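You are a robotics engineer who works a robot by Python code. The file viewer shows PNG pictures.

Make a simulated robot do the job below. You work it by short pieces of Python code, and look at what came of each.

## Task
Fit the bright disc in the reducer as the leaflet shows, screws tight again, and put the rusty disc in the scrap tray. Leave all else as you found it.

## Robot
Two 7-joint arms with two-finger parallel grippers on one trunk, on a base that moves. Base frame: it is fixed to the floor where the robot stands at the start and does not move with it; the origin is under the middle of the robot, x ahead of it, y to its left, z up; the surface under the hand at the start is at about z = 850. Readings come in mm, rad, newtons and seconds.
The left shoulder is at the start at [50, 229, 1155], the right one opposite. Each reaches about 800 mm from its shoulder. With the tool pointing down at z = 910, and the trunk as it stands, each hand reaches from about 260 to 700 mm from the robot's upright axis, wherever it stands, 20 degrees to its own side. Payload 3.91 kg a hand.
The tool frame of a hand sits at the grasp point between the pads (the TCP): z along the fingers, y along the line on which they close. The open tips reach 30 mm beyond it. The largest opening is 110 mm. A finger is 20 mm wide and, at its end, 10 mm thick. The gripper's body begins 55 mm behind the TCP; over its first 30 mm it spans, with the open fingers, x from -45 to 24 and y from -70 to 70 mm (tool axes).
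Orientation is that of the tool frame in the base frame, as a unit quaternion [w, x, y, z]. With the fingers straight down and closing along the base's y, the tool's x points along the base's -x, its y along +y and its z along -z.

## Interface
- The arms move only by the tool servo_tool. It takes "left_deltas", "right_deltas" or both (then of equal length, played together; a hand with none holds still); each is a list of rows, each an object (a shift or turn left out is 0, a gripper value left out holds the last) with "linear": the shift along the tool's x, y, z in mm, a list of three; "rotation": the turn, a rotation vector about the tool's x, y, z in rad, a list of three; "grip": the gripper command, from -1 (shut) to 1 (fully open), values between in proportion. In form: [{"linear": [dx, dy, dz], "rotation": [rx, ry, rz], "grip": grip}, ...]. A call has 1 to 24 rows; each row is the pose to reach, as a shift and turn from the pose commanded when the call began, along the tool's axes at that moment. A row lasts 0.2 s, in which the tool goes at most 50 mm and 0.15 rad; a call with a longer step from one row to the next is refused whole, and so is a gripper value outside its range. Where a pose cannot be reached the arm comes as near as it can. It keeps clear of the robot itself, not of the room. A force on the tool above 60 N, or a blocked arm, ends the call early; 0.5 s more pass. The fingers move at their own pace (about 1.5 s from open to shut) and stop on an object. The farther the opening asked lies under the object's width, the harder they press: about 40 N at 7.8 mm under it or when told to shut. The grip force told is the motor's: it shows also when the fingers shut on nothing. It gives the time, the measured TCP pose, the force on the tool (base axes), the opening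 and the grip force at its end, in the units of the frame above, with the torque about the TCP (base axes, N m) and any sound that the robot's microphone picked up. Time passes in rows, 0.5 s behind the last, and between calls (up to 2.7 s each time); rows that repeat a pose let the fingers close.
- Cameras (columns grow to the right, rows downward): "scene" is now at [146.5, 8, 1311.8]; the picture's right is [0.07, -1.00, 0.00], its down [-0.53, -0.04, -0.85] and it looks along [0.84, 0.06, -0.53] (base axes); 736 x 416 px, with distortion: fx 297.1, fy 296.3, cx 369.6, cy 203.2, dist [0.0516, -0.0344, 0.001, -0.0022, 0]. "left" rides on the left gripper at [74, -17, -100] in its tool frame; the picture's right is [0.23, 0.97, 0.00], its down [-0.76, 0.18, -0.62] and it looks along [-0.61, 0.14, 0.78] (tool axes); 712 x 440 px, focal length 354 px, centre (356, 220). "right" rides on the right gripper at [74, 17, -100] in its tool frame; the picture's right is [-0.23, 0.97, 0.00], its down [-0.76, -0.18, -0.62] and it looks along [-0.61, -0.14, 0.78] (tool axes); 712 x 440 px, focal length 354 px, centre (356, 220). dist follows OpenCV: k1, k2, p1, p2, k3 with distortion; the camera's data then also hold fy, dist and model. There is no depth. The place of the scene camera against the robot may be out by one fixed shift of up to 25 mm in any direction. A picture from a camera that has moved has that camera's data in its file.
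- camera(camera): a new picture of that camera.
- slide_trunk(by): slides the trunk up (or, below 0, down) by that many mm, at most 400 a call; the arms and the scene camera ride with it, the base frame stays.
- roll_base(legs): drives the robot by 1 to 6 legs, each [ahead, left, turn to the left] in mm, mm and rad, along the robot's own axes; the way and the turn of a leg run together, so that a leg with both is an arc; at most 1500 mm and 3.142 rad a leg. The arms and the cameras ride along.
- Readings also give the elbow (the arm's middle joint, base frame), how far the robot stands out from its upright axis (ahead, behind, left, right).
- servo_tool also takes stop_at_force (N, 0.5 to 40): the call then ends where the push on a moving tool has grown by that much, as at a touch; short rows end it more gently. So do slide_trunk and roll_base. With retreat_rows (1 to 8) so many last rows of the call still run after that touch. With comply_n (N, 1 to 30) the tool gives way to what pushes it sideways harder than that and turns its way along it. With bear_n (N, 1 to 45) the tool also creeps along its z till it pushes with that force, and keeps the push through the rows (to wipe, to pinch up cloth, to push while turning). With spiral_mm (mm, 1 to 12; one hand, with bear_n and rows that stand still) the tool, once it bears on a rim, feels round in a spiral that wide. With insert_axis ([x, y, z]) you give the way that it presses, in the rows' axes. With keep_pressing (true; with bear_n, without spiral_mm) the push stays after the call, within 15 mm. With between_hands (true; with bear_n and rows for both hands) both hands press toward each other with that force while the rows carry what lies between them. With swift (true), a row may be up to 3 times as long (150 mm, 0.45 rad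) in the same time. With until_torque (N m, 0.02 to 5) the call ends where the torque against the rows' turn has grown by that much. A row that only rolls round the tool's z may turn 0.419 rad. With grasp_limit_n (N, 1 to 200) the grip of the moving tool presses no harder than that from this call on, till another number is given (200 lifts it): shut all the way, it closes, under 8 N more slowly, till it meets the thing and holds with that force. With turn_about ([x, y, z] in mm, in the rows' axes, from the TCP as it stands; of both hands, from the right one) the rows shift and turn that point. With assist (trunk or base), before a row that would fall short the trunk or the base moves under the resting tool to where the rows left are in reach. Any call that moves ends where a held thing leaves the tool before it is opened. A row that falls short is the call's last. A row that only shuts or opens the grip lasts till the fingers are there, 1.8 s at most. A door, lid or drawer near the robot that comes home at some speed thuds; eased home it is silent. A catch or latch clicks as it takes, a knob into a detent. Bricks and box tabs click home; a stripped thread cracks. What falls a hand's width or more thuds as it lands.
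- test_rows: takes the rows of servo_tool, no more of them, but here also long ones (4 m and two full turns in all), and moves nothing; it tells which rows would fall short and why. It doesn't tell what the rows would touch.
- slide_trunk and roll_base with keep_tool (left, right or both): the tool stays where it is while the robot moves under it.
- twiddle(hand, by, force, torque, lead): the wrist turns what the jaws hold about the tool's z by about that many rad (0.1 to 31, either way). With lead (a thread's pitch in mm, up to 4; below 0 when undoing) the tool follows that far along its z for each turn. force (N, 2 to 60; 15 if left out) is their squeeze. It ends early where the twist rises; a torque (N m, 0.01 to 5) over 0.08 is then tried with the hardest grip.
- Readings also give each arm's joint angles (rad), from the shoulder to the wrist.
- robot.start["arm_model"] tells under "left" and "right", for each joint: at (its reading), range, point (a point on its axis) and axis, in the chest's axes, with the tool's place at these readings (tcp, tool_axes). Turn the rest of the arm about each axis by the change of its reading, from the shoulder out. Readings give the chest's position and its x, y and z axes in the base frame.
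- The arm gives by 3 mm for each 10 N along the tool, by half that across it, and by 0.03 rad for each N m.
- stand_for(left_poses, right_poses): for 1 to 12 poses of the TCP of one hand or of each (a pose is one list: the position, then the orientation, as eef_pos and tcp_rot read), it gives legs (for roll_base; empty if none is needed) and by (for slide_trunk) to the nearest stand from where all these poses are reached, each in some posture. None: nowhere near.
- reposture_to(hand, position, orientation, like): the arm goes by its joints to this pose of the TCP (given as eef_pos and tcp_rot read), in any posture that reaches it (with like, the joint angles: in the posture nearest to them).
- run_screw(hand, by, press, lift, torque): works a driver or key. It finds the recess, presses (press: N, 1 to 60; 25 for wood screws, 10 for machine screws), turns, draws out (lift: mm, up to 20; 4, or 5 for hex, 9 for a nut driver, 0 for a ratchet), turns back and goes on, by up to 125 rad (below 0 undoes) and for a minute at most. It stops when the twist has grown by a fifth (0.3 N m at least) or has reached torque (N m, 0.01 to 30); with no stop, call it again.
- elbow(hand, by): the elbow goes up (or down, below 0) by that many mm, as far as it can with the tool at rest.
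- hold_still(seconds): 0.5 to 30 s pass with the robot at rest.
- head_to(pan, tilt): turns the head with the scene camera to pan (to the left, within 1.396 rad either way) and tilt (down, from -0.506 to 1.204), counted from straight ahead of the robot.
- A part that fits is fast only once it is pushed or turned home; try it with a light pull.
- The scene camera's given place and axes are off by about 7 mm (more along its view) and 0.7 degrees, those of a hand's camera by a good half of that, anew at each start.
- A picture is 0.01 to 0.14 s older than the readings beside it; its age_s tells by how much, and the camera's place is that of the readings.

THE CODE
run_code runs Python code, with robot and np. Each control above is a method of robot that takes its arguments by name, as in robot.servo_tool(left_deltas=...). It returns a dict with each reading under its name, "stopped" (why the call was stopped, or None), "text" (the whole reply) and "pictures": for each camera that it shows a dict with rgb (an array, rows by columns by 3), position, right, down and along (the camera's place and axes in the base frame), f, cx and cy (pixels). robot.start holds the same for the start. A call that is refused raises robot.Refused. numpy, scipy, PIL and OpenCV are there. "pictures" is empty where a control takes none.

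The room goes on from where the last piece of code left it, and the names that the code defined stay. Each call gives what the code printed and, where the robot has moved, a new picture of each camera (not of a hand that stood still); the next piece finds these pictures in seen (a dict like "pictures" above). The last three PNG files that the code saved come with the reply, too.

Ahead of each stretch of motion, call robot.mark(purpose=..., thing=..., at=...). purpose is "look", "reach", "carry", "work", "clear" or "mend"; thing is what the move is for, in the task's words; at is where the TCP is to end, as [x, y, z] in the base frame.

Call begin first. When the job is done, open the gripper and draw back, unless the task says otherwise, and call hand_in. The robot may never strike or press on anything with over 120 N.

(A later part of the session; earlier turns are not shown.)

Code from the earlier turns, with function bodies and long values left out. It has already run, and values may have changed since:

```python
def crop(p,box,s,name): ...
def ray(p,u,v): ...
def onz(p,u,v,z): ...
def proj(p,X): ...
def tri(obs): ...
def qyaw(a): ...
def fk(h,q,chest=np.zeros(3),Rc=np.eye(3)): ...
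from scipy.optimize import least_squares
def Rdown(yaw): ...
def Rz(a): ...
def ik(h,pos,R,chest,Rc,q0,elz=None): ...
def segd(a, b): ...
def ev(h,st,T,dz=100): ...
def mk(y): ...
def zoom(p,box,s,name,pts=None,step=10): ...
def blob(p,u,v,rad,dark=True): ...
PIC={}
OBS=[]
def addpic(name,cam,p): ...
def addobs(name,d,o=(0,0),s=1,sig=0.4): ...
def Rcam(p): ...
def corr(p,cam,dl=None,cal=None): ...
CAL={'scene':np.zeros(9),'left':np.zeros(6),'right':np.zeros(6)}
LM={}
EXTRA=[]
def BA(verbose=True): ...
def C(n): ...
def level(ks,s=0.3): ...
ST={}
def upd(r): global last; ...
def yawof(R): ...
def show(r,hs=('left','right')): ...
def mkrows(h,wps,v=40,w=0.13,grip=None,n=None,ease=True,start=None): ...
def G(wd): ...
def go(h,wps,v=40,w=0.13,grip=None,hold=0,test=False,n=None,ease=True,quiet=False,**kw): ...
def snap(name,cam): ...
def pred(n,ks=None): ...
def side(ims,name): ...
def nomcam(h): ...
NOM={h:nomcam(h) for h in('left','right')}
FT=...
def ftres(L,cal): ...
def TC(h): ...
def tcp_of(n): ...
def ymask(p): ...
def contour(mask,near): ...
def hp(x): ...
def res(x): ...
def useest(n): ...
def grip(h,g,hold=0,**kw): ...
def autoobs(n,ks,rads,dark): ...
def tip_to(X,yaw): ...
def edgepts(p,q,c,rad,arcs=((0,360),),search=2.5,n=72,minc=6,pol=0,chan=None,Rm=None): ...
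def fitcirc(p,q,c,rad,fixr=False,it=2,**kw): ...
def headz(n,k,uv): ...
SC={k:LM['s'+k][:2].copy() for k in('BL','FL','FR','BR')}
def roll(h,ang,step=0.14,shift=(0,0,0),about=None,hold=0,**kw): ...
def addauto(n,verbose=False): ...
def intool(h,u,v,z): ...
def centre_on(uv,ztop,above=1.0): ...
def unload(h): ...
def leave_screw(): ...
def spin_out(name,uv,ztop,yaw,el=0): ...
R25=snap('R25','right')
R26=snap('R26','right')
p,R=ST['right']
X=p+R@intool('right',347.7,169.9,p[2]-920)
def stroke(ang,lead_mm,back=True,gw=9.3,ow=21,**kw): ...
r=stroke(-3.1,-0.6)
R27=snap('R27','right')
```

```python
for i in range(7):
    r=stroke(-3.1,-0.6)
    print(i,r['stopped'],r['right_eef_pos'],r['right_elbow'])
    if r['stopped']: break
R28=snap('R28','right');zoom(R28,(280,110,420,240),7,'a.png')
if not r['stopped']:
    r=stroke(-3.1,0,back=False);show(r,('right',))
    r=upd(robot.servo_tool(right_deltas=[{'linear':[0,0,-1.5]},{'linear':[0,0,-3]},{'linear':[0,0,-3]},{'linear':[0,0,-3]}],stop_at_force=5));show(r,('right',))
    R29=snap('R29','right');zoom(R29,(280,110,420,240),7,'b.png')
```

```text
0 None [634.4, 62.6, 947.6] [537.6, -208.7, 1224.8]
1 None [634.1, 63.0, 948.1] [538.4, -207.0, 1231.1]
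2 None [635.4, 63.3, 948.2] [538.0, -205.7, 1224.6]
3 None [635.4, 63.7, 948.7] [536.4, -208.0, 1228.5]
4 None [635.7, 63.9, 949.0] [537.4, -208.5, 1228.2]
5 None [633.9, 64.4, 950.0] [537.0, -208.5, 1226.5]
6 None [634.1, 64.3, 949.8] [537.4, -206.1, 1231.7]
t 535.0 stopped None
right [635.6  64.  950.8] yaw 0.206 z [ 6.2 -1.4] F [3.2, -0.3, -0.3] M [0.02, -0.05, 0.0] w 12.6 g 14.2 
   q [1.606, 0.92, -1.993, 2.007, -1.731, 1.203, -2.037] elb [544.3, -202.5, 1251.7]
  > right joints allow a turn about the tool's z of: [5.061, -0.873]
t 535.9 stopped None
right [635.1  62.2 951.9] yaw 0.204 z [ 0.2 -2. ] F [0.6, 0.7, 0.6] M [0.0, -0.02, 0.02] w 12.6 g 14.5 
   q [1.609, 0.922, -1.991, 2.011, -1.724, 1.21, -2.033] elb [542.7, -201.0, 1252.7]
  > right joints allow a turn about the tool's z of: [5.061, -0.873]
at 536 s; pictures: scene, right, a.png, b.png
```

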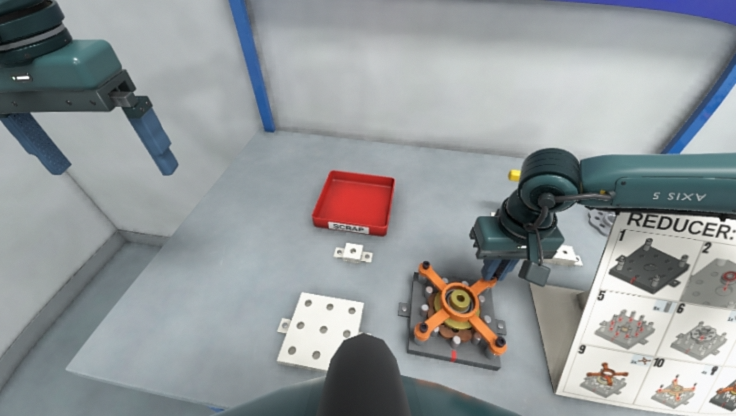

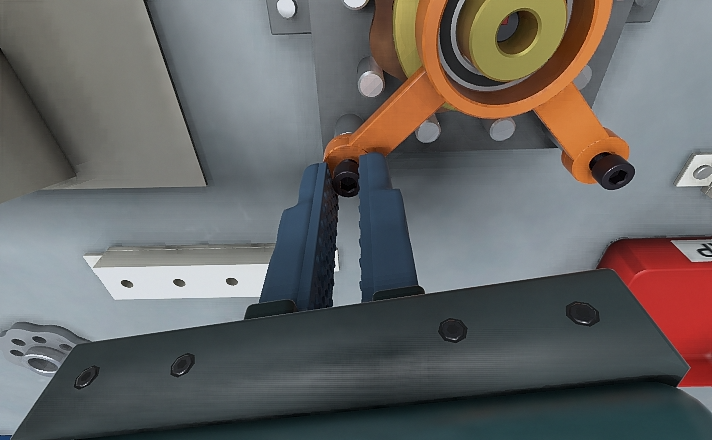

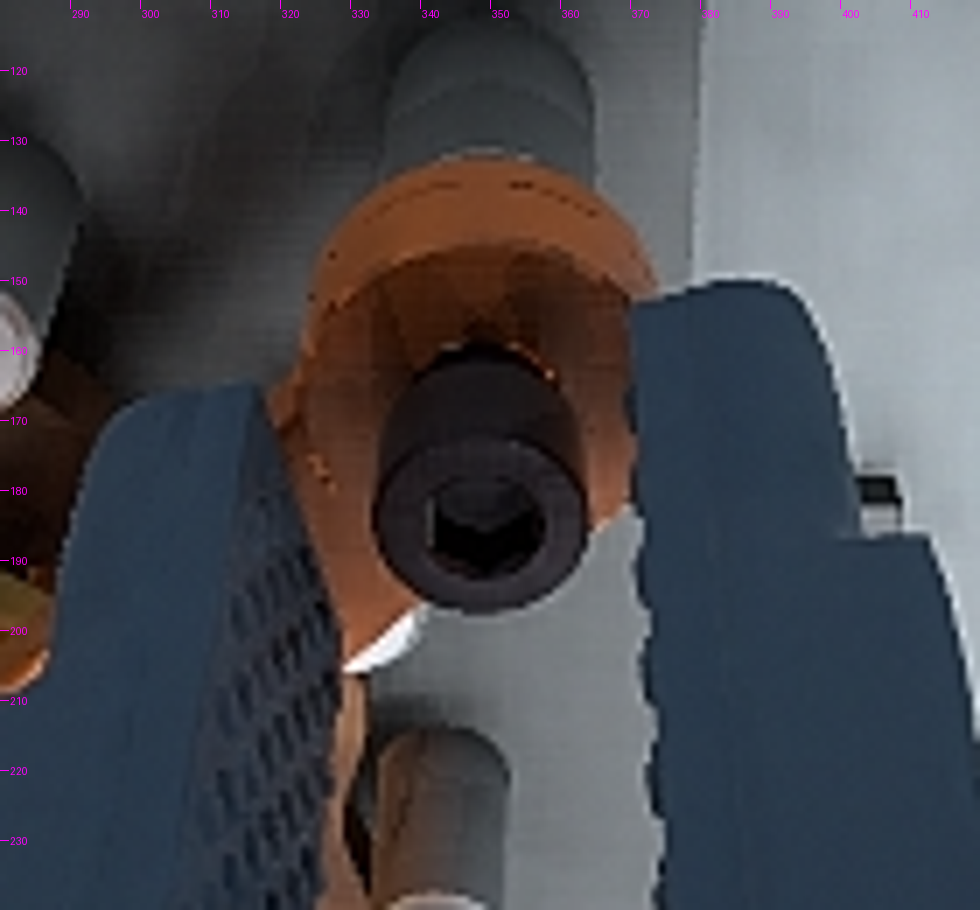

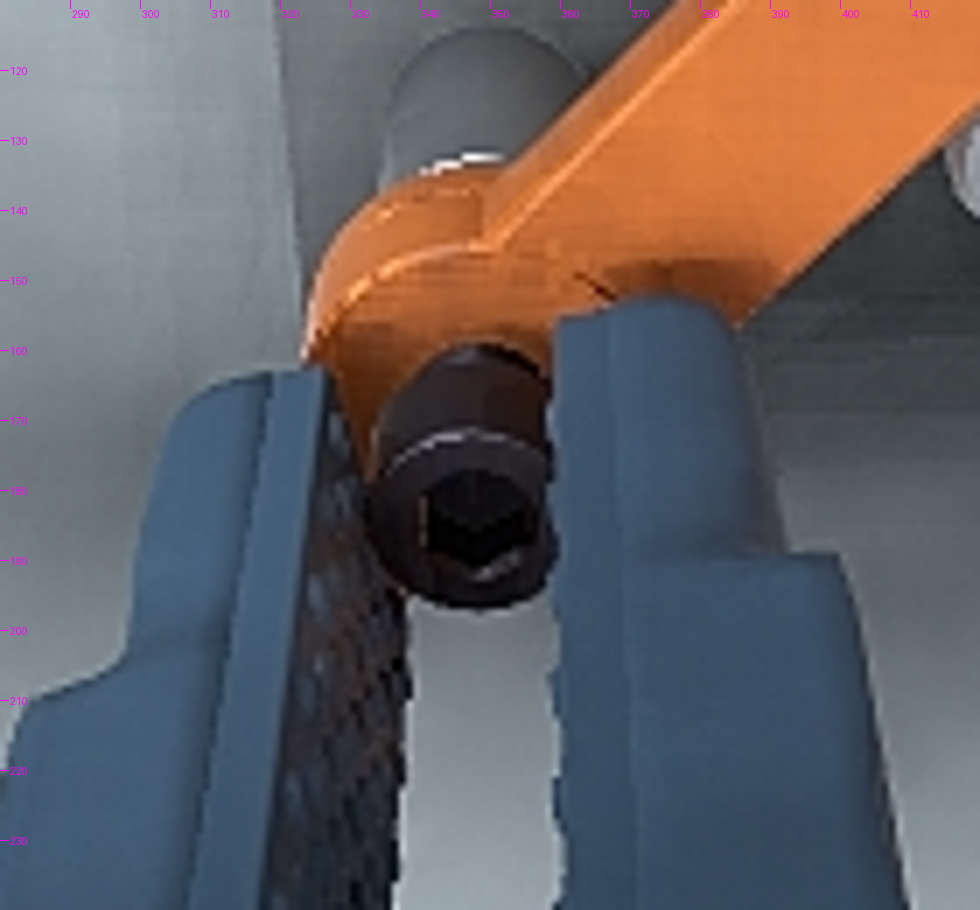

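```python
robot.mark(purpose='clear',thing='back-right screw',at=[745,45,1040])
r=upd(robot.servo_tool(right_deltas=[{'linear':[0,0,2.5]},{'linear':[0,0,2.5],'grip':G(30)},{'linear':[0,0,2.5]},{'linear':[0,0,2.5]}]))
p=ST['right'][0]
# left hand comes in over the cover while the right one draws back
rr=mkrows('right',[(p+[0,0,35],None),([700,55,1015],-0.3),([790,25,1060],-0.9)],n=16,grip=G(50))
lr=mkrows('left',[([530,400,1120],0.1),([540,230,1040],0.0)],n=16,grip=G(84))
print(robot.test_rows(right_deltas=rr,left_deltas=lr)['text'])
r=upd(robot.servo_tool(right_deltas=rr,left_deltas=lr));show(r)
L30=snap('L30','left');R30=snap('R30','right');S30=snap('S30','scene')
```

```text
left hand would fall short: row 10, 11, 12, 13, 14, 15, 16 (row 10: joint 1, 2 at its end (1 is at the shoulder); short by 26.0 mm and 0.017 rad; another posture of the arm reaches the last pose; with assist the robot looks for a place from which the rows are in reach)
t 539.4 stopped None
left [ 531.1  364.5 1102.5] yaw 0.074 z [ 2.1 -1.9] F [-0.2, -0.2, -0.6] M [0.01, 0.0, -0.01] w 84.0 g 0.1 
   q [-1.157, 2.562, 1.278, 2.117, 1.84, -1.347, 1.332] elb [418.6, 639.6, 1353.5]
right [ 727.6   45.9 1030.4] yaw -0.489 z [1.  3.9] F [-0.7, 0.0, 0.1] M [0.02, -0.01, -0.03] w 50.2 g 0.0 
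   q [1.74, 0.876, -1.897, 1.691, -1.484, 1.36, -1.665] elb [551.2, -189.8, 1279.4]
  > left hand out of reach, approached as far as the arm can: row 10 (row 10: joint 1, 2 at its end (1 is at the shoulder); short by 27.0 mm and 0.017 rad)
  > left joints allow a turn about the tool's z of: [4.363, -1.571]
  > right joints allow a turn about the tool's z of: [4.712, -1.222]
at 539 s; pictures: scene, right, left
```

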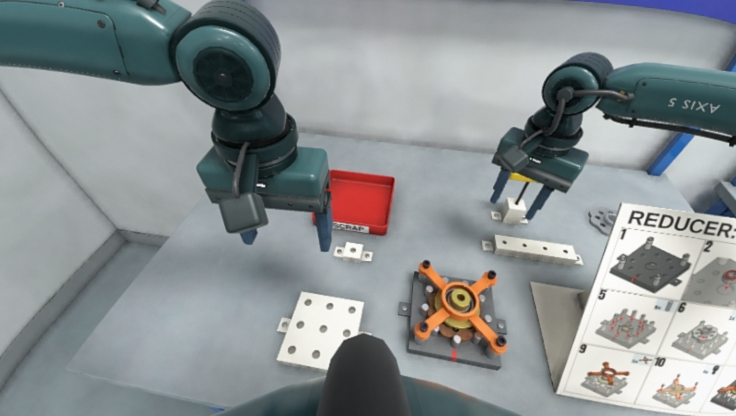

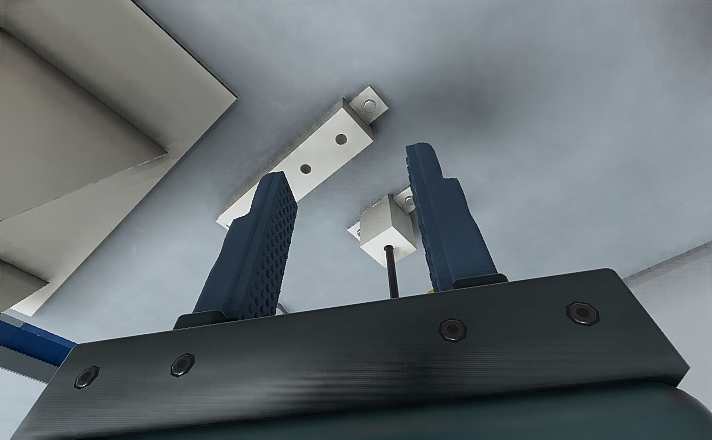

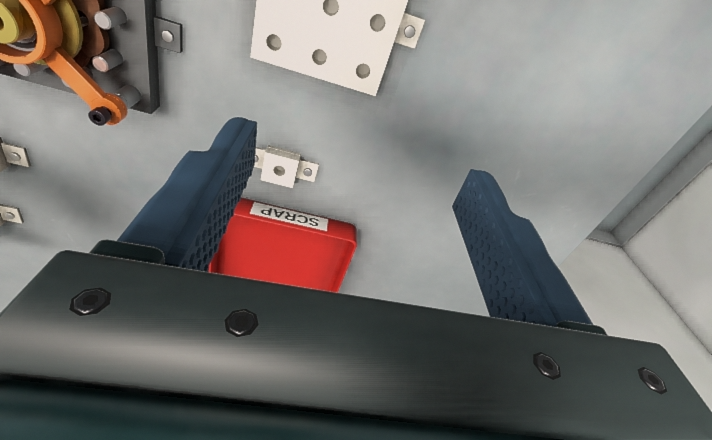

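```python
addobs('R9',dict(n0=(420,760),n2=(688,302),n3=(988,286),n4=(1185,464),n5=(1178,718)),(300,20),6,0.5)
addobs('R10',dict(n2=(822,243),n3=(1090,150),n4=(1313,252),n5=(1365,478),n0=(696,690)),(250,0),5,0.5)
addobs('R3',dict(n3=(1321,84),n4=(1185,226),n5=(1001,232)),(130,0),6,0.5)
addobs('R2',dict(n2=(996,135),n3=(988,392),n4=(838,574),n5=(630,621),n6=(435,525),n7=(331,314)),(250,0),6,0.5)
addobs('R21',dict(n2=(812,283),n3=(1120,130),n5=(1492,432),hub=(1166,699)),(230,20),4,0.5)
addobs('R20',dict(n4=(313,122),n3=(728,137),tL=(1148,95),smR=(967,982)),(230,60),5,0.5)
addobs('S3',dict(n0=(398,1083),n2=(207,890),n3=(234,783),n6=(548,836),n7=(580,957)),(390,160),6,0.5)
for k in('n6','n7'): LM[k]=np.array([578,119,890.])+54*np.array([np.cos(np.radians(180-40*int(k[1]))),np.sin(np.radians(180-40*int(k[1]))),0])
for n in('R20','R22','R23','R25','R26','R27','R29','R30','L30','S30'): addauto(n,True)
BA(False)
for k in sorted(LM):
    if k[0]=='n': print(k,LM[k])
def overlay(n,name,box=None,s=2.4):
    p=PIC[n][1];q=C(n);box=box or (0,0,712,330)
    pts=[proj(q,X)[0] for X in LM.values() if (X-q['position'])@q['along']>30]
    return zoom(p,box,s,name,pts,step=20)
overlay('R26','a.png',(0,60,450,340),3.6);overlay('R23','b.png',(0,0,520,300),3.2);overlay('R29','c.png',(240,0,712,300),3.4)
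```

```text
R20 ['p11', 'p12', 'p13']
R22 ['p13', 'p33']
R23 ['p23', 'p33']
R25 ['b1', 'b2']
R26 ['p13', 'p23', 'p32', 'p33']
R27 ['p23', 'p32', 'p33']
R29 ['b2', 'b3', 'b4']
R30 ['b1', 'b2']
L30 ['sm', 'p11', 'p12', 'p13', 'p21']
S30 ['b1', 'b2', 'b3', 'b4', 'sm', 'p11', 'p12', 'p13', 'p21', 'p22', 'p31', 'p32']
n0 [525.95 118.03 890.96]
n2 [568.42 170.62 892.2 ]
n3 [603.55 164.64 891.99]
n4 [627.25 137.46 891.07]
n5 [627.42 101.82 890.78]
n6 [604.15  74.34 892.41]
n7 [570.27  67.46 890.27]
at 539 s; pictures: a.png, b.png, c.png
```

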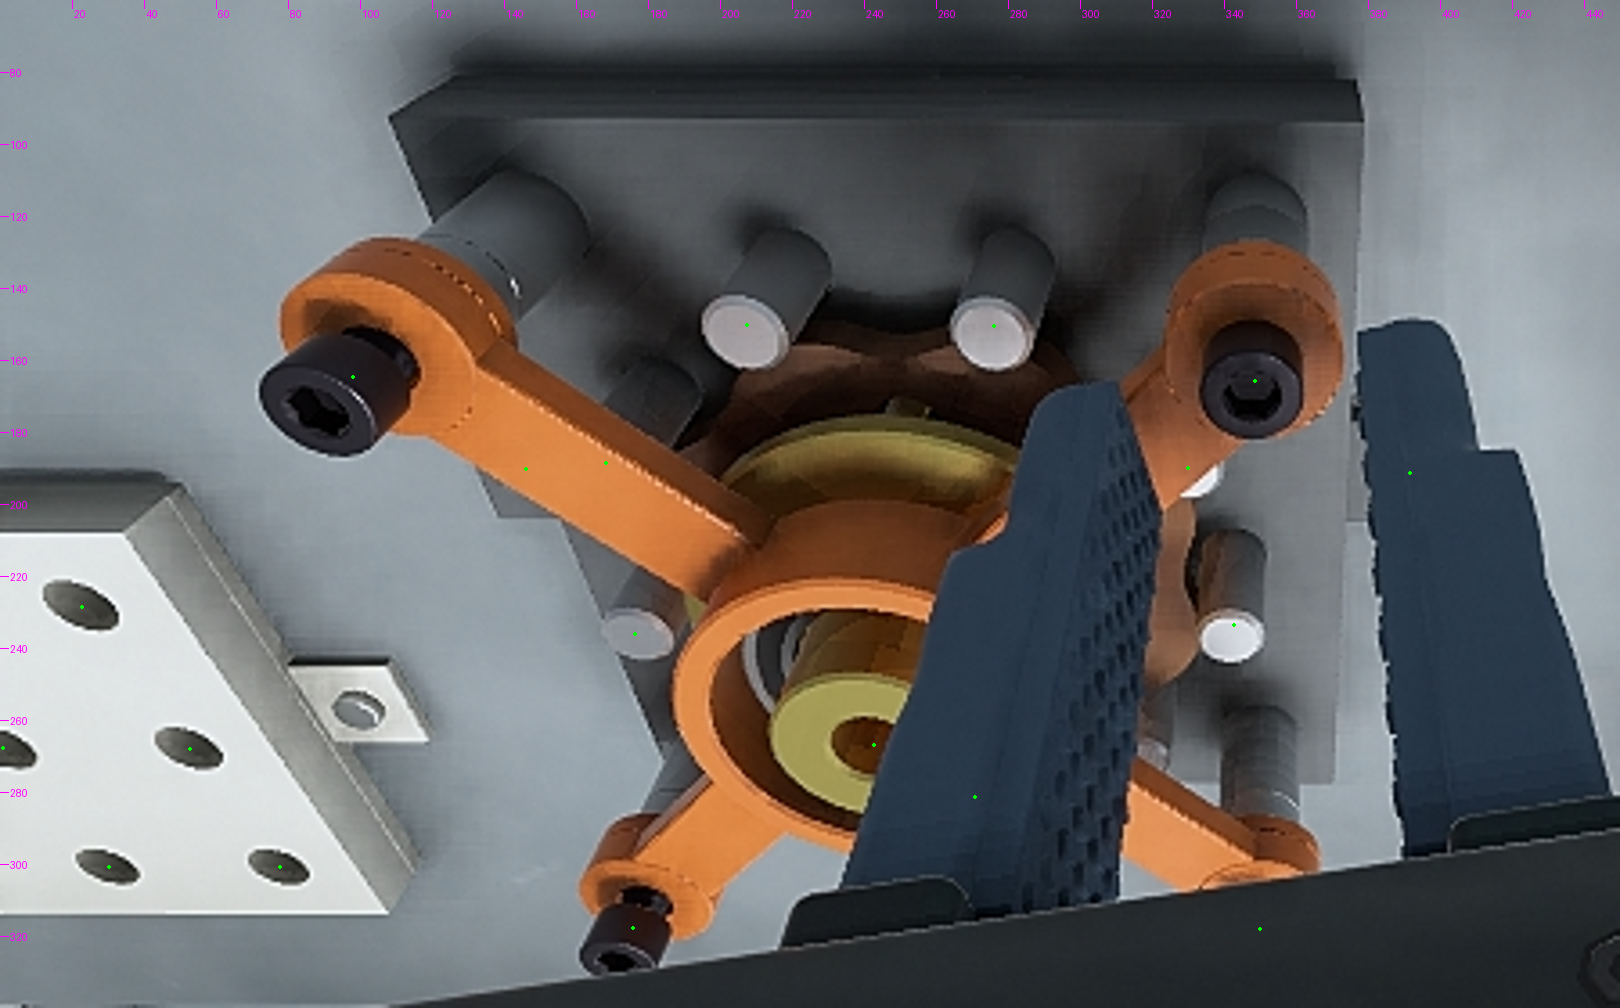

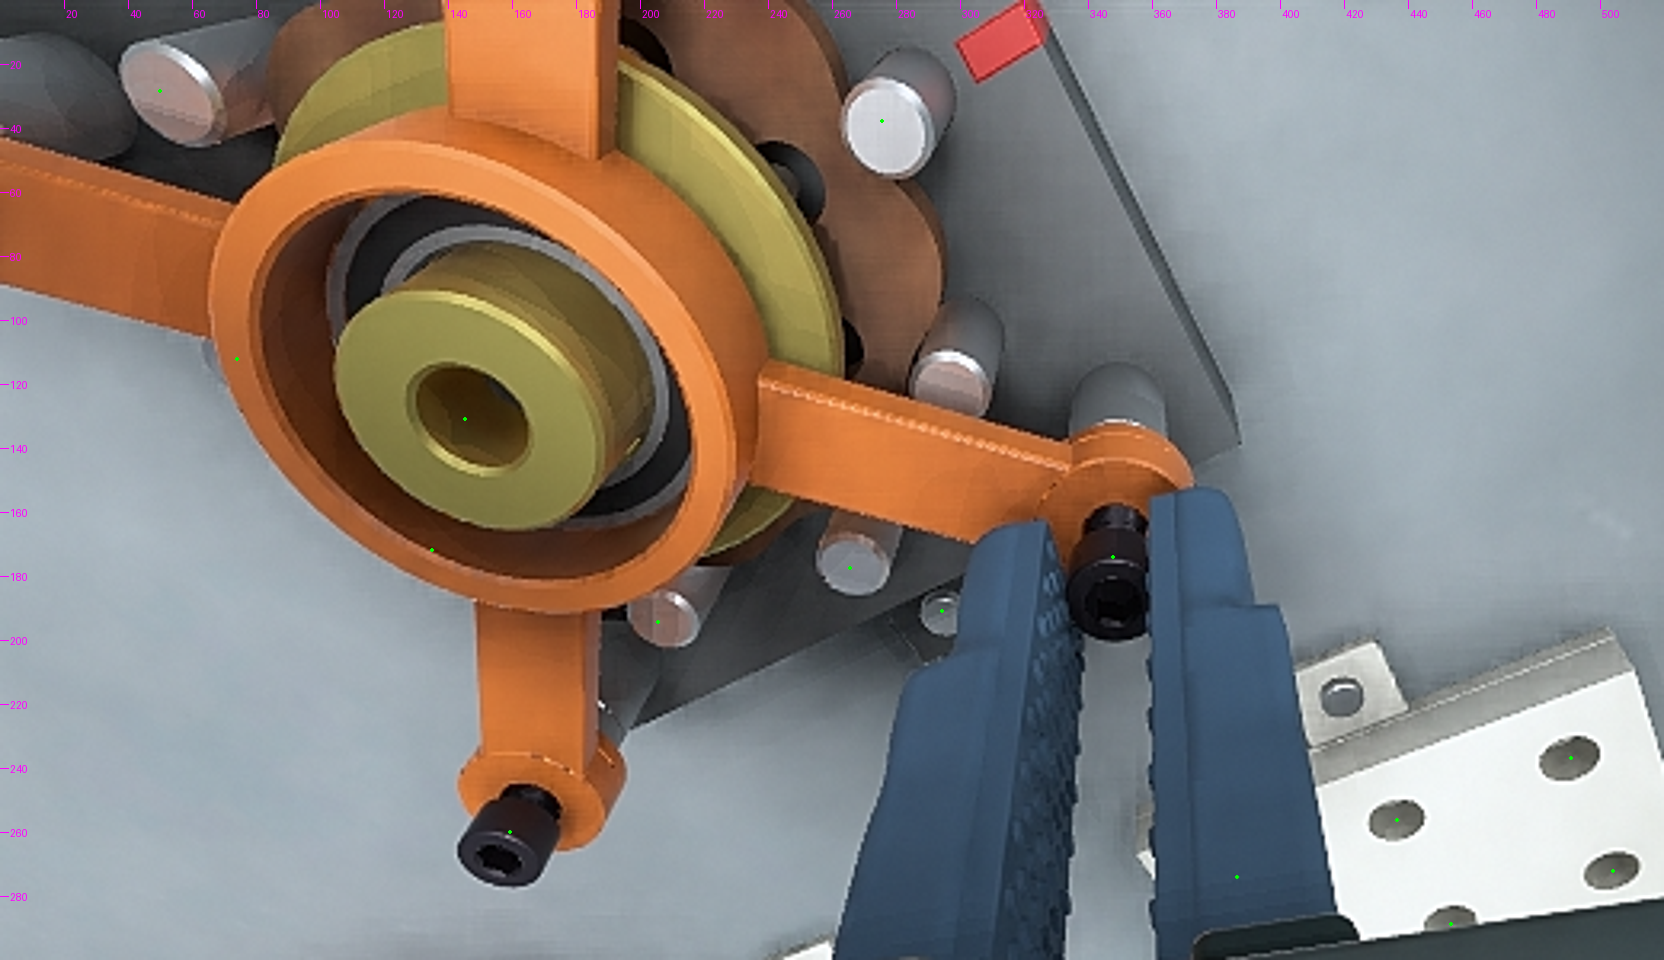

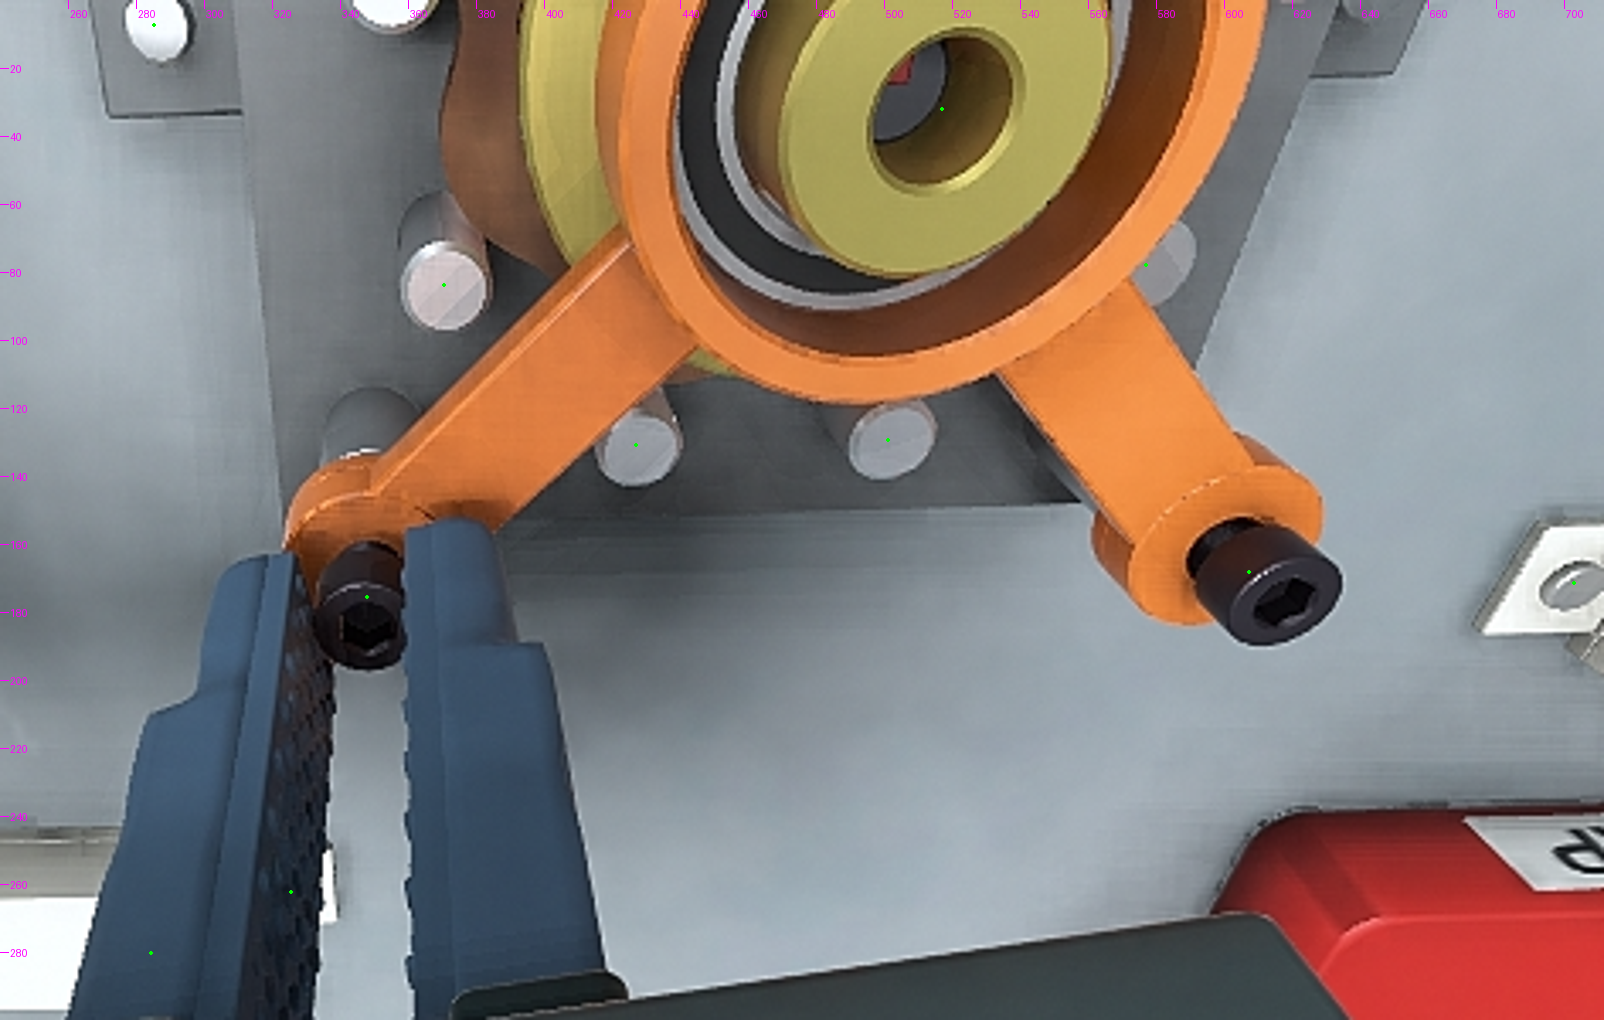

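```python
addobs('R26',dict(n4=(745,335),n5=(992,337),n7=(1231,639),n2=(637,635)),(0,60),3.6,0.4)
addobs('R23',dict(n7=(168,98),n0=(887,131),n1=(951,391),n2=(853,565),n3=(664,620),hub=(469,419)),(0,0),3.2,0.4)
addobs('R29',dict(n6=(444,290),n5=(638,448),n4=(891,439),hub=(946,111),tR=(159,28)),(240,0),3.4,0.4)
LM['n1']=np.array([538,152,892.])
def ringfit(L):
    ks=[k for k in L if k[0]=='n'];a=np.radians([180-40*int(k[1]) for k in ks]);Z=np.array([L[k][0]+1j*L[k][1] for k in ks])
    A=np.stack([np.ones(len(ks)),np.exp(1j*a)],1);c=np.linalg.lstsq(A,Z,rcond=None)[0];return c,Z-A@c,np.array([L[k][2] for k in ks])
def ringres(L,cal):
    c,e,z=ringfit(L);return np.r_[e.real/.25,e.imag/.25,(z-z.mean())/.25]
EXTRA.append(ringres)
import time;t0=time.time();BA();print(time.time()-t0)
c,e,z=ringfit(LM);print(c[0],abs(c[1]),np.angle(c[1]),z.mean());print(ftres(None,CAL)*.8)
```

```text
S0 rms 0.21 [-0.02 -0.55  0.39 -0.93 -0.73 -0.39] []
S1 rms 0.16 [ 0.39 -0.47 -0.02 -0.35  0.05 -1.03] []
S2 rms 0.16 [ 0.2  -1.05 -0.5  -0.96 -0.34 -0.57] []
R0 rms 0.21 [ 0.15  0.54  0.13  0.17 -0.13 -0.42] []
R2 rms 0.3 [ 0.02 -0.75 -0.19 -1.26 -0.29  1.87] [('n7', array([0.3, 1.4]))]
L0 rms 0.15 [ 0.03  0.11  0.01  0.36 -0.39  0.1 ] []
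L2 rms 0.37 [-0.71  0.14 -0.46  0.54  1.4  -0.45] []
S3 rms 0.25 [-0.27  0.79 -0.09  0.24  0.21  0.38] []
R3 rms 0.19 [-0.12 -0.63  0.81 -0.06 -0.27  0.83] []
L3 rms 0.14 [ 0.31 -0.35  0.33 -1.   -0.91 -0.03] []
R4 rms 0.14 [-0.63  0.21 -0.2   0.34  0.14 -0.76] []
R5 rms 0.09 [-0.53  0.16  0.23 -0.01  0.59 -0.4 ] []
R6 rms 0.2 [-0.38  0.61 -0.15 -0.23 -0.79 -0.94] []
S6 rms 0.12 [-0.15  0.39 -0.15  0.93  0.48  0.27] []
R7 rms 0.19 [-0.25 -0.09 -0.14  0.05  0.08  0.2 ] []
R8 rms 0.14 [-0.1  -0.8  -0.75 -1.42  0.15  0.29] []
R9 rms 0.35 [ 0.55 -0.07 -0.38  0.7  -0.3   0.17] []
R10 rms 0.24 [ 0.4   0.9   0.33  0.79 -1.62  0.26] []
R12 rms 0.19 [ 0.61 -0.23  0.36 -0.93 -1.72  0.87] []
R13 rms 0.09 [ 0.79 -0.13 -0.29  0.3  -0.27  0.84] []
R16 rms 0.08 [-0.56  0.17  0.38  1.45  1.31 -1.1 ] []
R18 rms 0.08 [-0.2  -0.1  -0.09  0.12 -0.01 -0.37] []
R19 rms 0.25 [-0.1   0.5  -0.42  0.82 -0.01 -0.94] []
R20 rms 0.32 [-0.08 -0.49  0.58  1.04 -0.12 -0.77] []
R21 rms 0.2 [-0.21  0.41  0.31 -0.07 -0.14 -0.23] []
R22 rms 0.06 [ 0.76 -0.15 -0.12 -0.23 -0.58 -0.62] []
R23 rms 18.98 [-0.04  0.12  0.82  0.77 -0.61 -2.  ] [('n7', array([ 40.8, -64. ])), ('hub', array([0.2, 0.9]))]
R25 rms 0.06 [-0.14 -0.2  -0.16 -0.2   0.34 -0.24] []
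R26 rms 0.16 [ 1.17  0.17 -0.31  1.56 -0.19  1.01] []
R27 rms 0.08 [ 0.69  0.47 -0.2   0.17 -0.67 -1.23] []
R29 rms 0.25 [-0.11 -0.69  0.25 -0.22 -0.06  0.94] []
L30 rms 0.22 [-0.26 -0.06 -0.34 -0.12  0.39 -0.05] []
R30 rms 0.09 [-0.27  0.35 -0.17  0.46  0.38  0.  ] []
S30 rms 0.11 [-0.55  0.63  0.35  0.59  0.47  0.77] []
scene [  0.06  -0.37   2.66   4.5   23.65  -1.07 -10.55  -0.91  -5.08] +- [3.8  3.09 4.14 1.61 1.43 1.27 3.66 3.85 3.69]
left [-2.03 -0.23  6.76  1.36 -5.01 -5.27] +- [0.41 0.39 0.37 2.17 2.21 1.49]
right [ 2.23 -3.86 -1.75  1.59  6.53 -3.53] +- [0.21 0.21 0.36 1.   0.88 0.9 ]
b1 [754.39  11.18 871.47] +- [0.3 0.3 0.5]
b2 [754.83 -28.76 871.49] +- [0.3 0.3 0.5]
b3 [755.3  -68.74 871.5 ] +- [0.3 0.4 0.5]
b4 [ 755.73 -108.73  871.54] +- [0.4 0.4 0.6]
bL [753.93  41.19 853.89] +- [0.3 0.3 0.6]
hub [577.87 119.27 927.28] +- [0.2 0.2 0.4]
kL [849.    12.12 854.31] +- [0.4 0.4 0.7]
kh [849.63 -17.7  898.34] +- [0.4 0.4 0.6]
lfT [ 641.19  -34.14 1112.9 ] +- [0.6 0.7 0.7]
n0 [525.83 118.71 892.02] +- [0.3 0.3 0.5]
n1 [537.54 152.23 891.94] +- [0.3 0.3 0.5]
n2 [568.34 170.41 891.74] +- [0.2 0.2 0.5]
n3 [603.47 164.63 891.87] +- [0.2 0.2 0.5]
n4 [626.85 137.59 891.83] +- [0.2 0.2 0.5]
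n5 [627.21 102.02 891.79] +- [0.2 0.2 0.5]
n6 [604.73  74.23 891.93] +- [0.3 0.3 0.5]
n7 [570.92  67.85 893.32] +- [0.4 0.3 0.7]
p22 [510.67 333.33 865.62] +- [0.4 0.4 0.6]
sBL [633.59 175.79 918.68] +- [0.3 0.3 0.5]
sBR [634.74  63.72 918.99] +- [0.3 0.3 0.5]
sFL [521.6  174.65 918.85] +- [0.3 0.2 0.5]
sFR [522.65  62.42 918.86] +- [0.3 0.3 0.5]
sm [675.73 320.04 865.37] +- [0.4 0.4 0.7]
smL [674.79 350.12 854.8 ] +- [0.6 0.5 0.8]
smR [675.69 290.04 854.56] +- [0.5 0.5 0.7]
tL [577.15 203.13 855.23] +- [0.3 0.3 0.6]
tR [579.19  34.96 856.24] +- [0.3 0.3 0.6]
11.17518138885498
(578.1858664701248+119.1945236291806j) 52.11476683812617 0.01548027367310454 892.0561003357211
[ 2.48 -0.2   2.94  1.87 -1.12 -0.1   1.61  0.2   2.48  1.06 -0.73 -0.16 -0.66  0.19  0.01 -0.32  0.13  1.89  0.16 -0.98 -0.4   0.38]
at 539 s; pictures: none, as the robot has not moved
```

```python
OBS[:]=[o for o in OBS if not(o[0]=='R23' and o[1]=='n7')]
addobs('R23',dict(n6=(168,98)),(0,0),3.2,0.4)
def ftres(L,cal):
    obs=np.concatenate([np.array([b for a,b in FT[h]]).ravel() for h in FT])
    def f(n): return np.concatenate([proj(corr(NOM[h],h,None,cal),[[a[0]+np.sign(a[0])*n[0],a[1]+np.sign(a[1])*n[1],a[2]+n[2]] for a,b in FT[h]]).ravel() for h in FT])
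    f0=f([0,0,0]);J=np.stack([f(e)-f0 for e in np.eye(3)],1)/0.6
    A=np.vstack([J,np.diag([1/.5,1/.6,1/.7])]);b=np.r_[(obs-f0)/0.6,0,0,0]
    n=np.linalg.lstsq(A,b,rcond=None)[0];ftres.n=n
    return A@n-b
EXTRA[:]=EXTRA[:4]+[ftres,ringres]
BA(False)
c,e,z=ringfit(LM);print(c[0],abs(c[1]),np.angle(c[1]),z.mean());print(ftres(None,CAL)*.6,ftres.n);print(CAL)
for k in('hub','sFL','sFR','sBL','sBR','kh','tL','b1'):print(k,LM[k])
CEN=np.array([c[0].real,c[0].imag]);ANG=np.angle(c[1])
# heights of circles on the axis, from two views each
def axisfit(ns,z,rad,arcs=((0,360),),**kw):
    for it in range(2):
        Es=[(C(n),edgepts(PIC[n][1],C(n),np.r_[CEN,z],rad,arcs=a,**kw)) for n,a in ns]
        def res(x): return np.concatenate([np.hypot(*(np.array([onz(q,u,v,x[2]) for u,v in E])[:,:2]-x[:2]).T)-x[3] for q,E in Es])
        s=least_squares(res,[*CEN,z,rad],loss='cauchy',f_scale=.2);z,rad=s.x[2:]
    return s.x,np.median(abs(s.fun))
def circ(q,c,rad,n=90): 
    a=np.linspace(0,2*np.pi,n,endpoint=False);return proj(q,np.array(c)+rad*np.stack([np.cos(a),np.sin(a),0*a],1))
def showc(n,box,s,cs,name=None):
    return zoom(PIC[n][1],box,s,name,np.vstack([circ(C(n),c,rd) for c,rd in cs]),step=20)
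cs=[([*CEN,927.5],15),([*CEN,927.5],6),([*CEN,924],28.5),([*CEN,924],24),([*CEN,896],37)]
showc('R23',(50,0,290,210),6,cs,'a.png');showc('R21',(400,60,620,260),6,cs,'b.png')
```

```text
(577.909354164023+119.27835952248209j) 52.213022433398805 0.013067799848229636 893.0226890774263
[ 0.49  0.12  0.57  0.98  0.38 -0.31  0.36  0.29  0.66  0.02  0.04 -0.13 -0.03 -1.12 -0.19  0.12 -0.2   0.59  0.08 -0.15  0.24 -0.32 -0.28  1.
 -0.17] [-0.23  1.   -0.19]
{'scene': array([  0.09,  -0.39,   2.36,   4.47,  22.88,  -1.91, -10.98,  -1.01,  -3.46]), 'left': array([-2.59,  0.27,  4.42,  1.16, -1.84, -6.06]), 'right': array([ 2.42, -3.36, -3.31,  1.35,  7.07, -4.71])}
hub [577.76 119.34 928.64]
sFL [521.33 174.73 920.11]
sFR [522.49  62.4  920.14]
sBL [633.43 176.02 919.93]
sBR [634.73  63.8  920.25]
kh [849.98 -17.47 899.58]
tL [576.88 203.32 856.39]
b1 [754.57  11.33 872.67]
at 539 s; pictures: a.png, b.png
```

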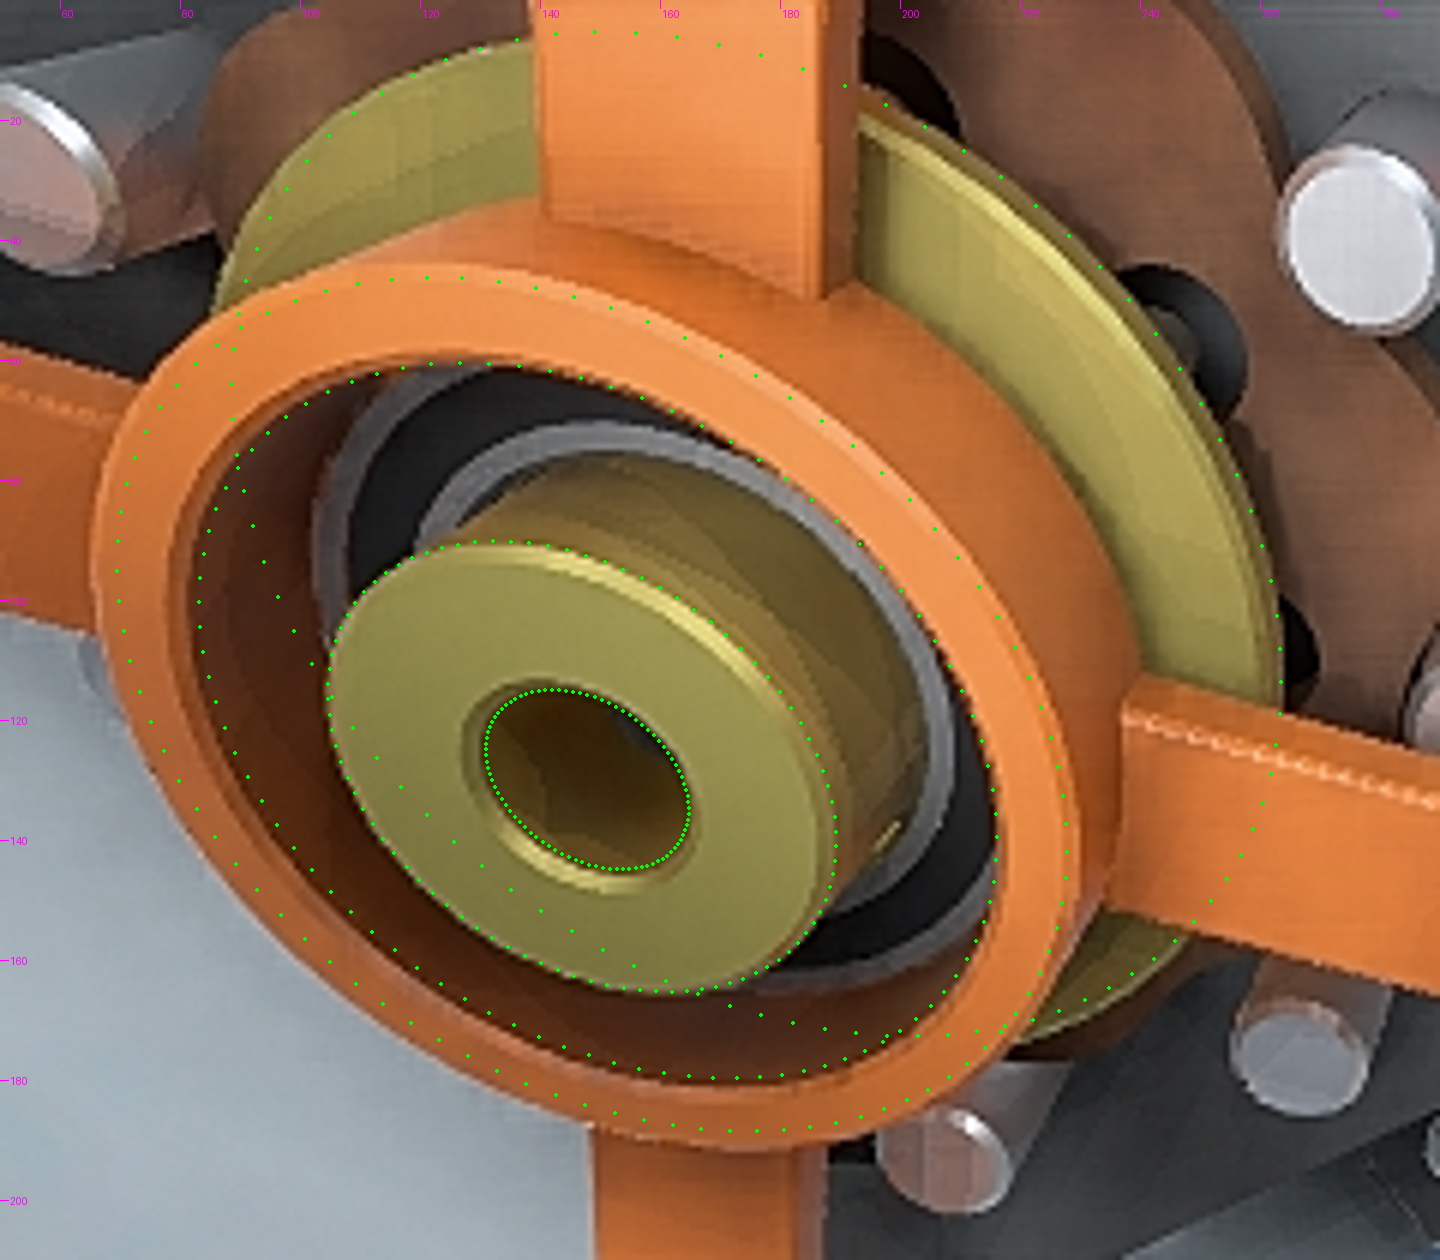

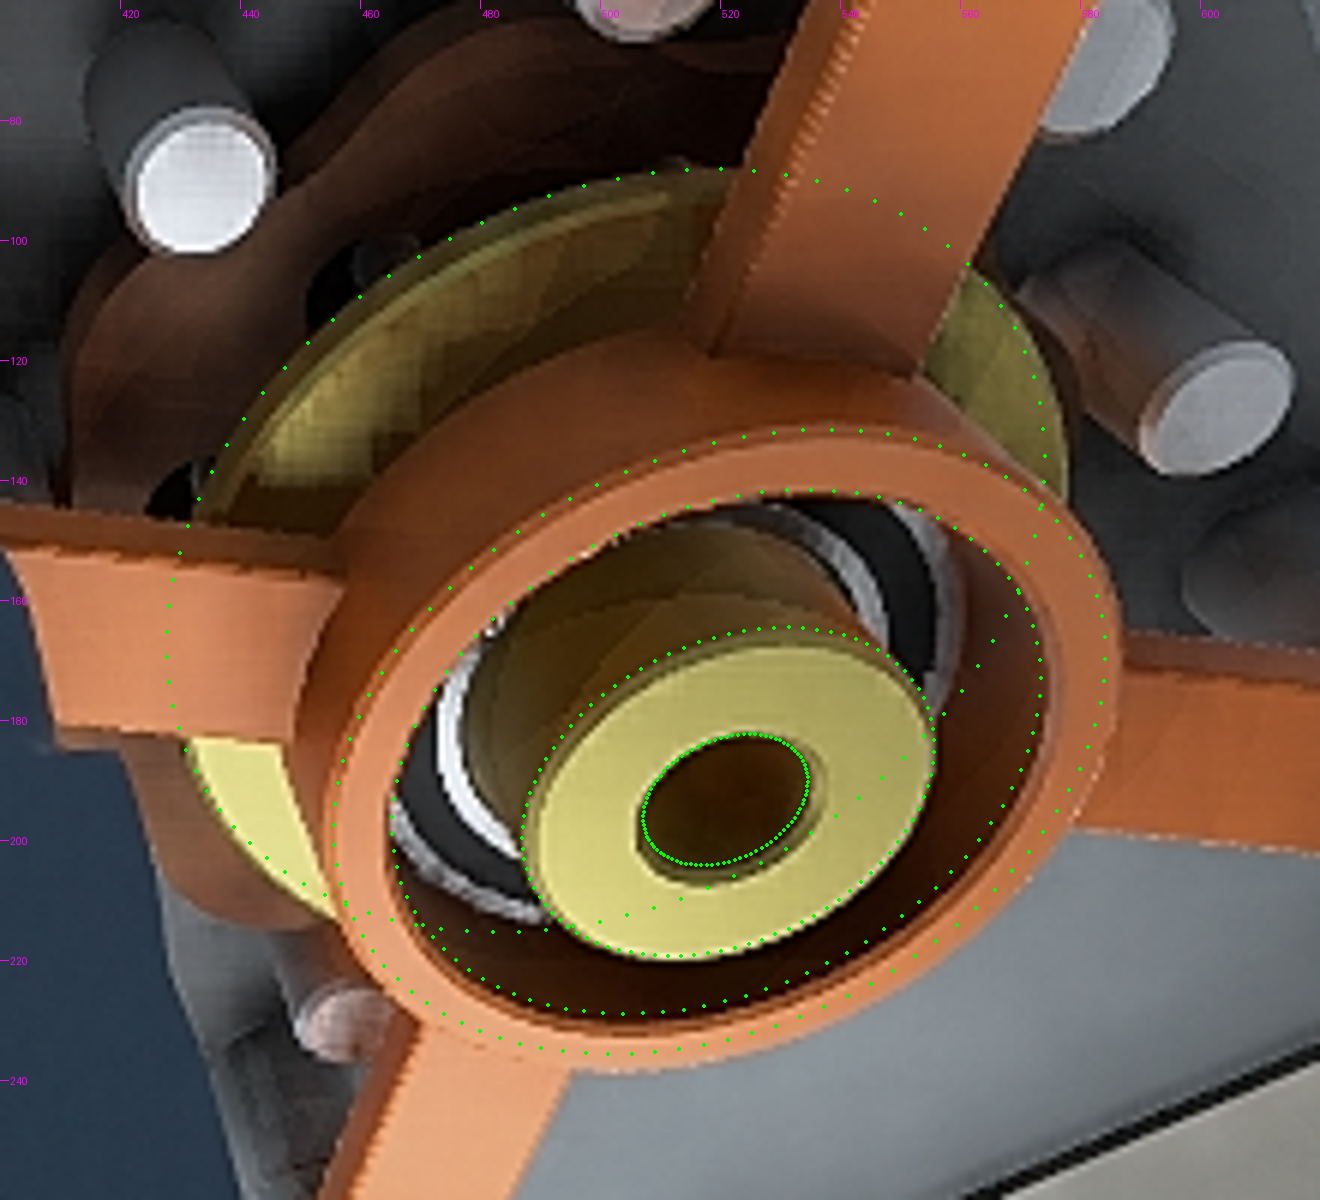

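```python
useest('R30')
robot.mark(purpose='reach',thing='cover',at=[*CEN,939])
wp=[([600,110,1000],0.0),([*CEN,975],ANG),([*CEN,939],ANG)]
t=go('right',wp,v=28,grip=G(76),test=True)
if 'every row' in t:
    r=go('right',wp,v=28,grip=G(76))
    R31=snap('R31','right');overlay('R31','a.png',(120,40,580,320),3.4)
```

```text
10 every row is in reach
t 541.8 stopped None
right [577.5 120.  939.1] yaw 0.012 z [ 4. -4.] F [-0.6, -0.5, -0.1] M [-0.02, -0.01, 0.01] w 76.1 g 0.1 
   q [1.555, 0.756, -2.0, 2.126, -1.826, 1.21, -1.532] elb [571.1, -160.3, 1240.5]
  > right joints allow a turn about the tool's z of: [4.712, -1.396]
at 542 s; pictures: scene, right, a.png
```

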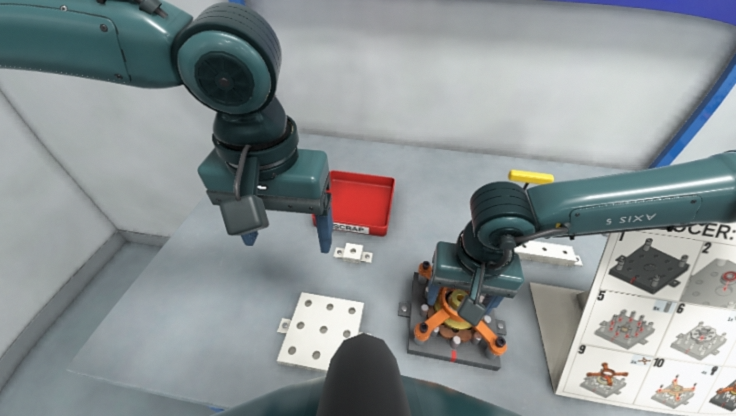

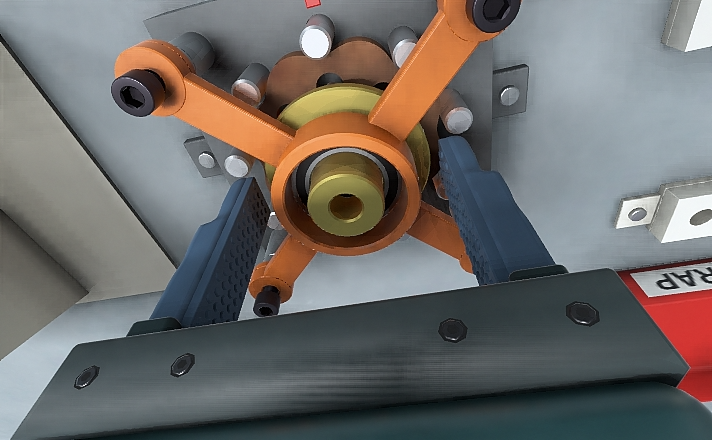

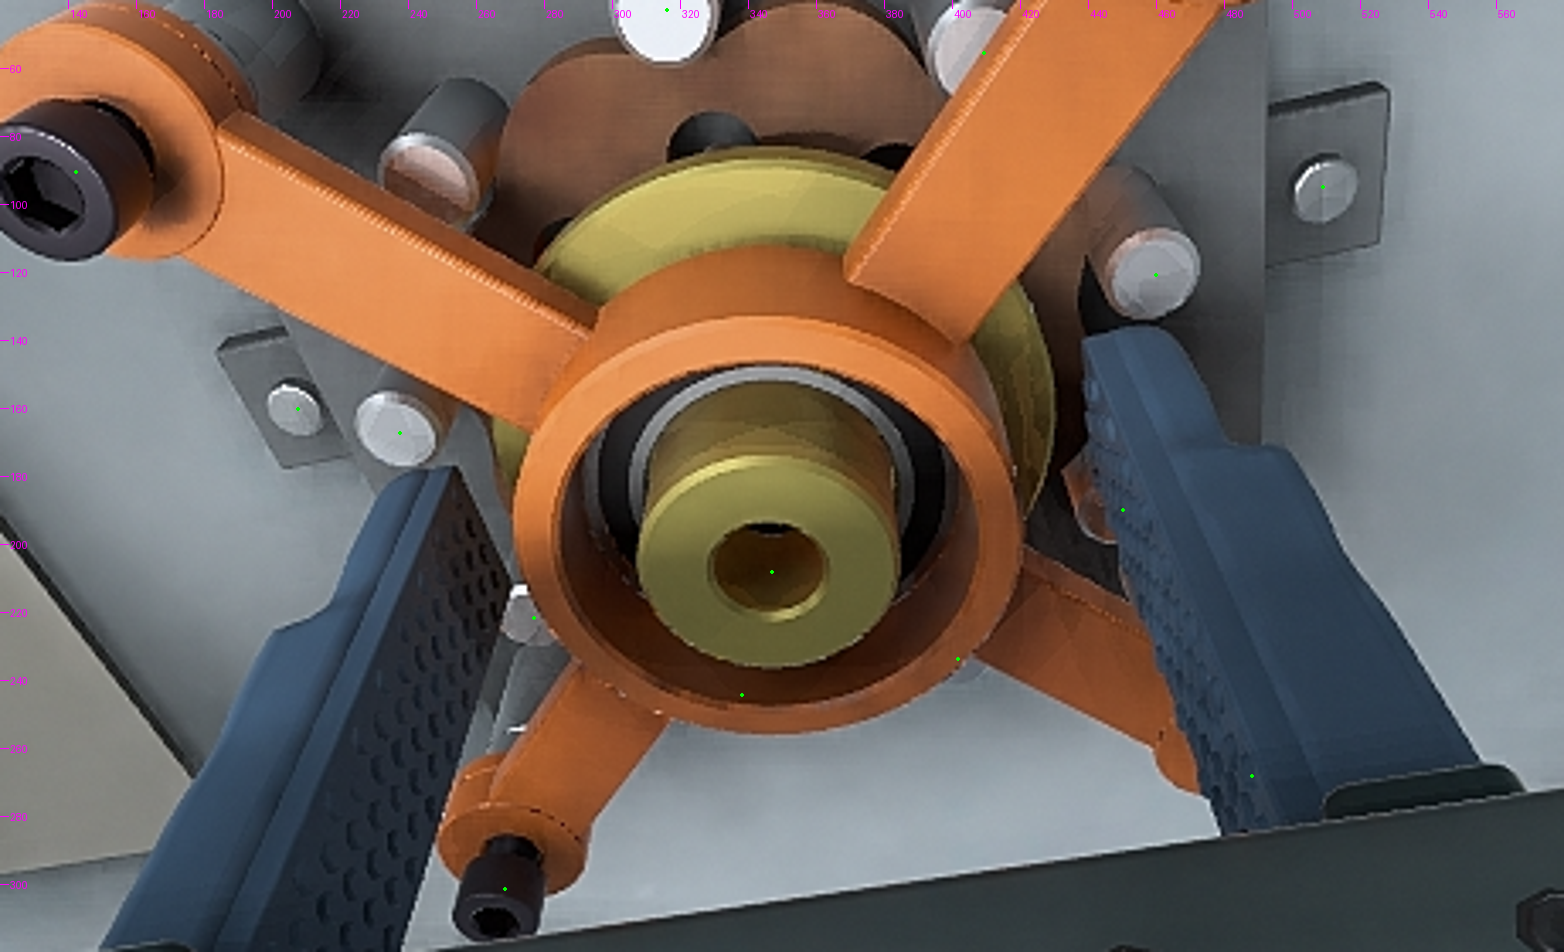

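```python
addobs('R31',dict(n7=(395,430),n2=(1155,275),n8=(430,182),hub=(769,571),tL=(1326,192),tR=(293,410)),(120,40),3.4,0.4)
addobs('R31',dict(n0=(315.6,43.5)),sig=0.8)
LM['n8']=np.r_[CEN+52.2*np.array([np.cos(np.radians(-140)),np.sin(np.radians(-140))]),893]
r=grip('right',-1)
R32=snap('R32','right');COVPOSE=ST['right']
robot.mark(purpose='carry',thing='cover',at=[815,165,890])
r=upd(robot.servo_tool(right_deltas=[{'linear':[0,0,-d]} for d in(2,4,6,8,10,12,12)],stop_at_force=20));show(r,('right',))
R33=snap('R33','right');zoom(R33,(90,0,580,330),3.2,'a.png',step=20)
```

```text
t 542.9 stopped None
right [577.5 119.7 939.1] yaw 0.018 z [ 4. -2.] F [0.5, 0.2, 1.9] M [0.16, 0.12, 0.08] w 58.3 g 39.5 
   q [1.557, 0.756, -2.0, 2.128, -1.827, 1.211, -1.541] elb [571.1, -160.3, 1240.5]
  > right joints allow a turn about the tool's z of: [4.712, -1.396]
t 544.5 stopped None
right [577.9 120.1 949.9] yaw 0.018 z [ 4. -2.] F [-0.1, 0.3, -2.1] M [-0.02, -0.02, 0.01] w 58.3 g 39.3 
   q [1.578, 0.766, -1.984, 2.142, -1.799, 1.23, -1.546] elb [568.9, -159.0, 1243.9]
  > right joints allow a turn about the tool's z of: [4.538, -1.396]
at 545 s; pictures: scene, right, a.png
```

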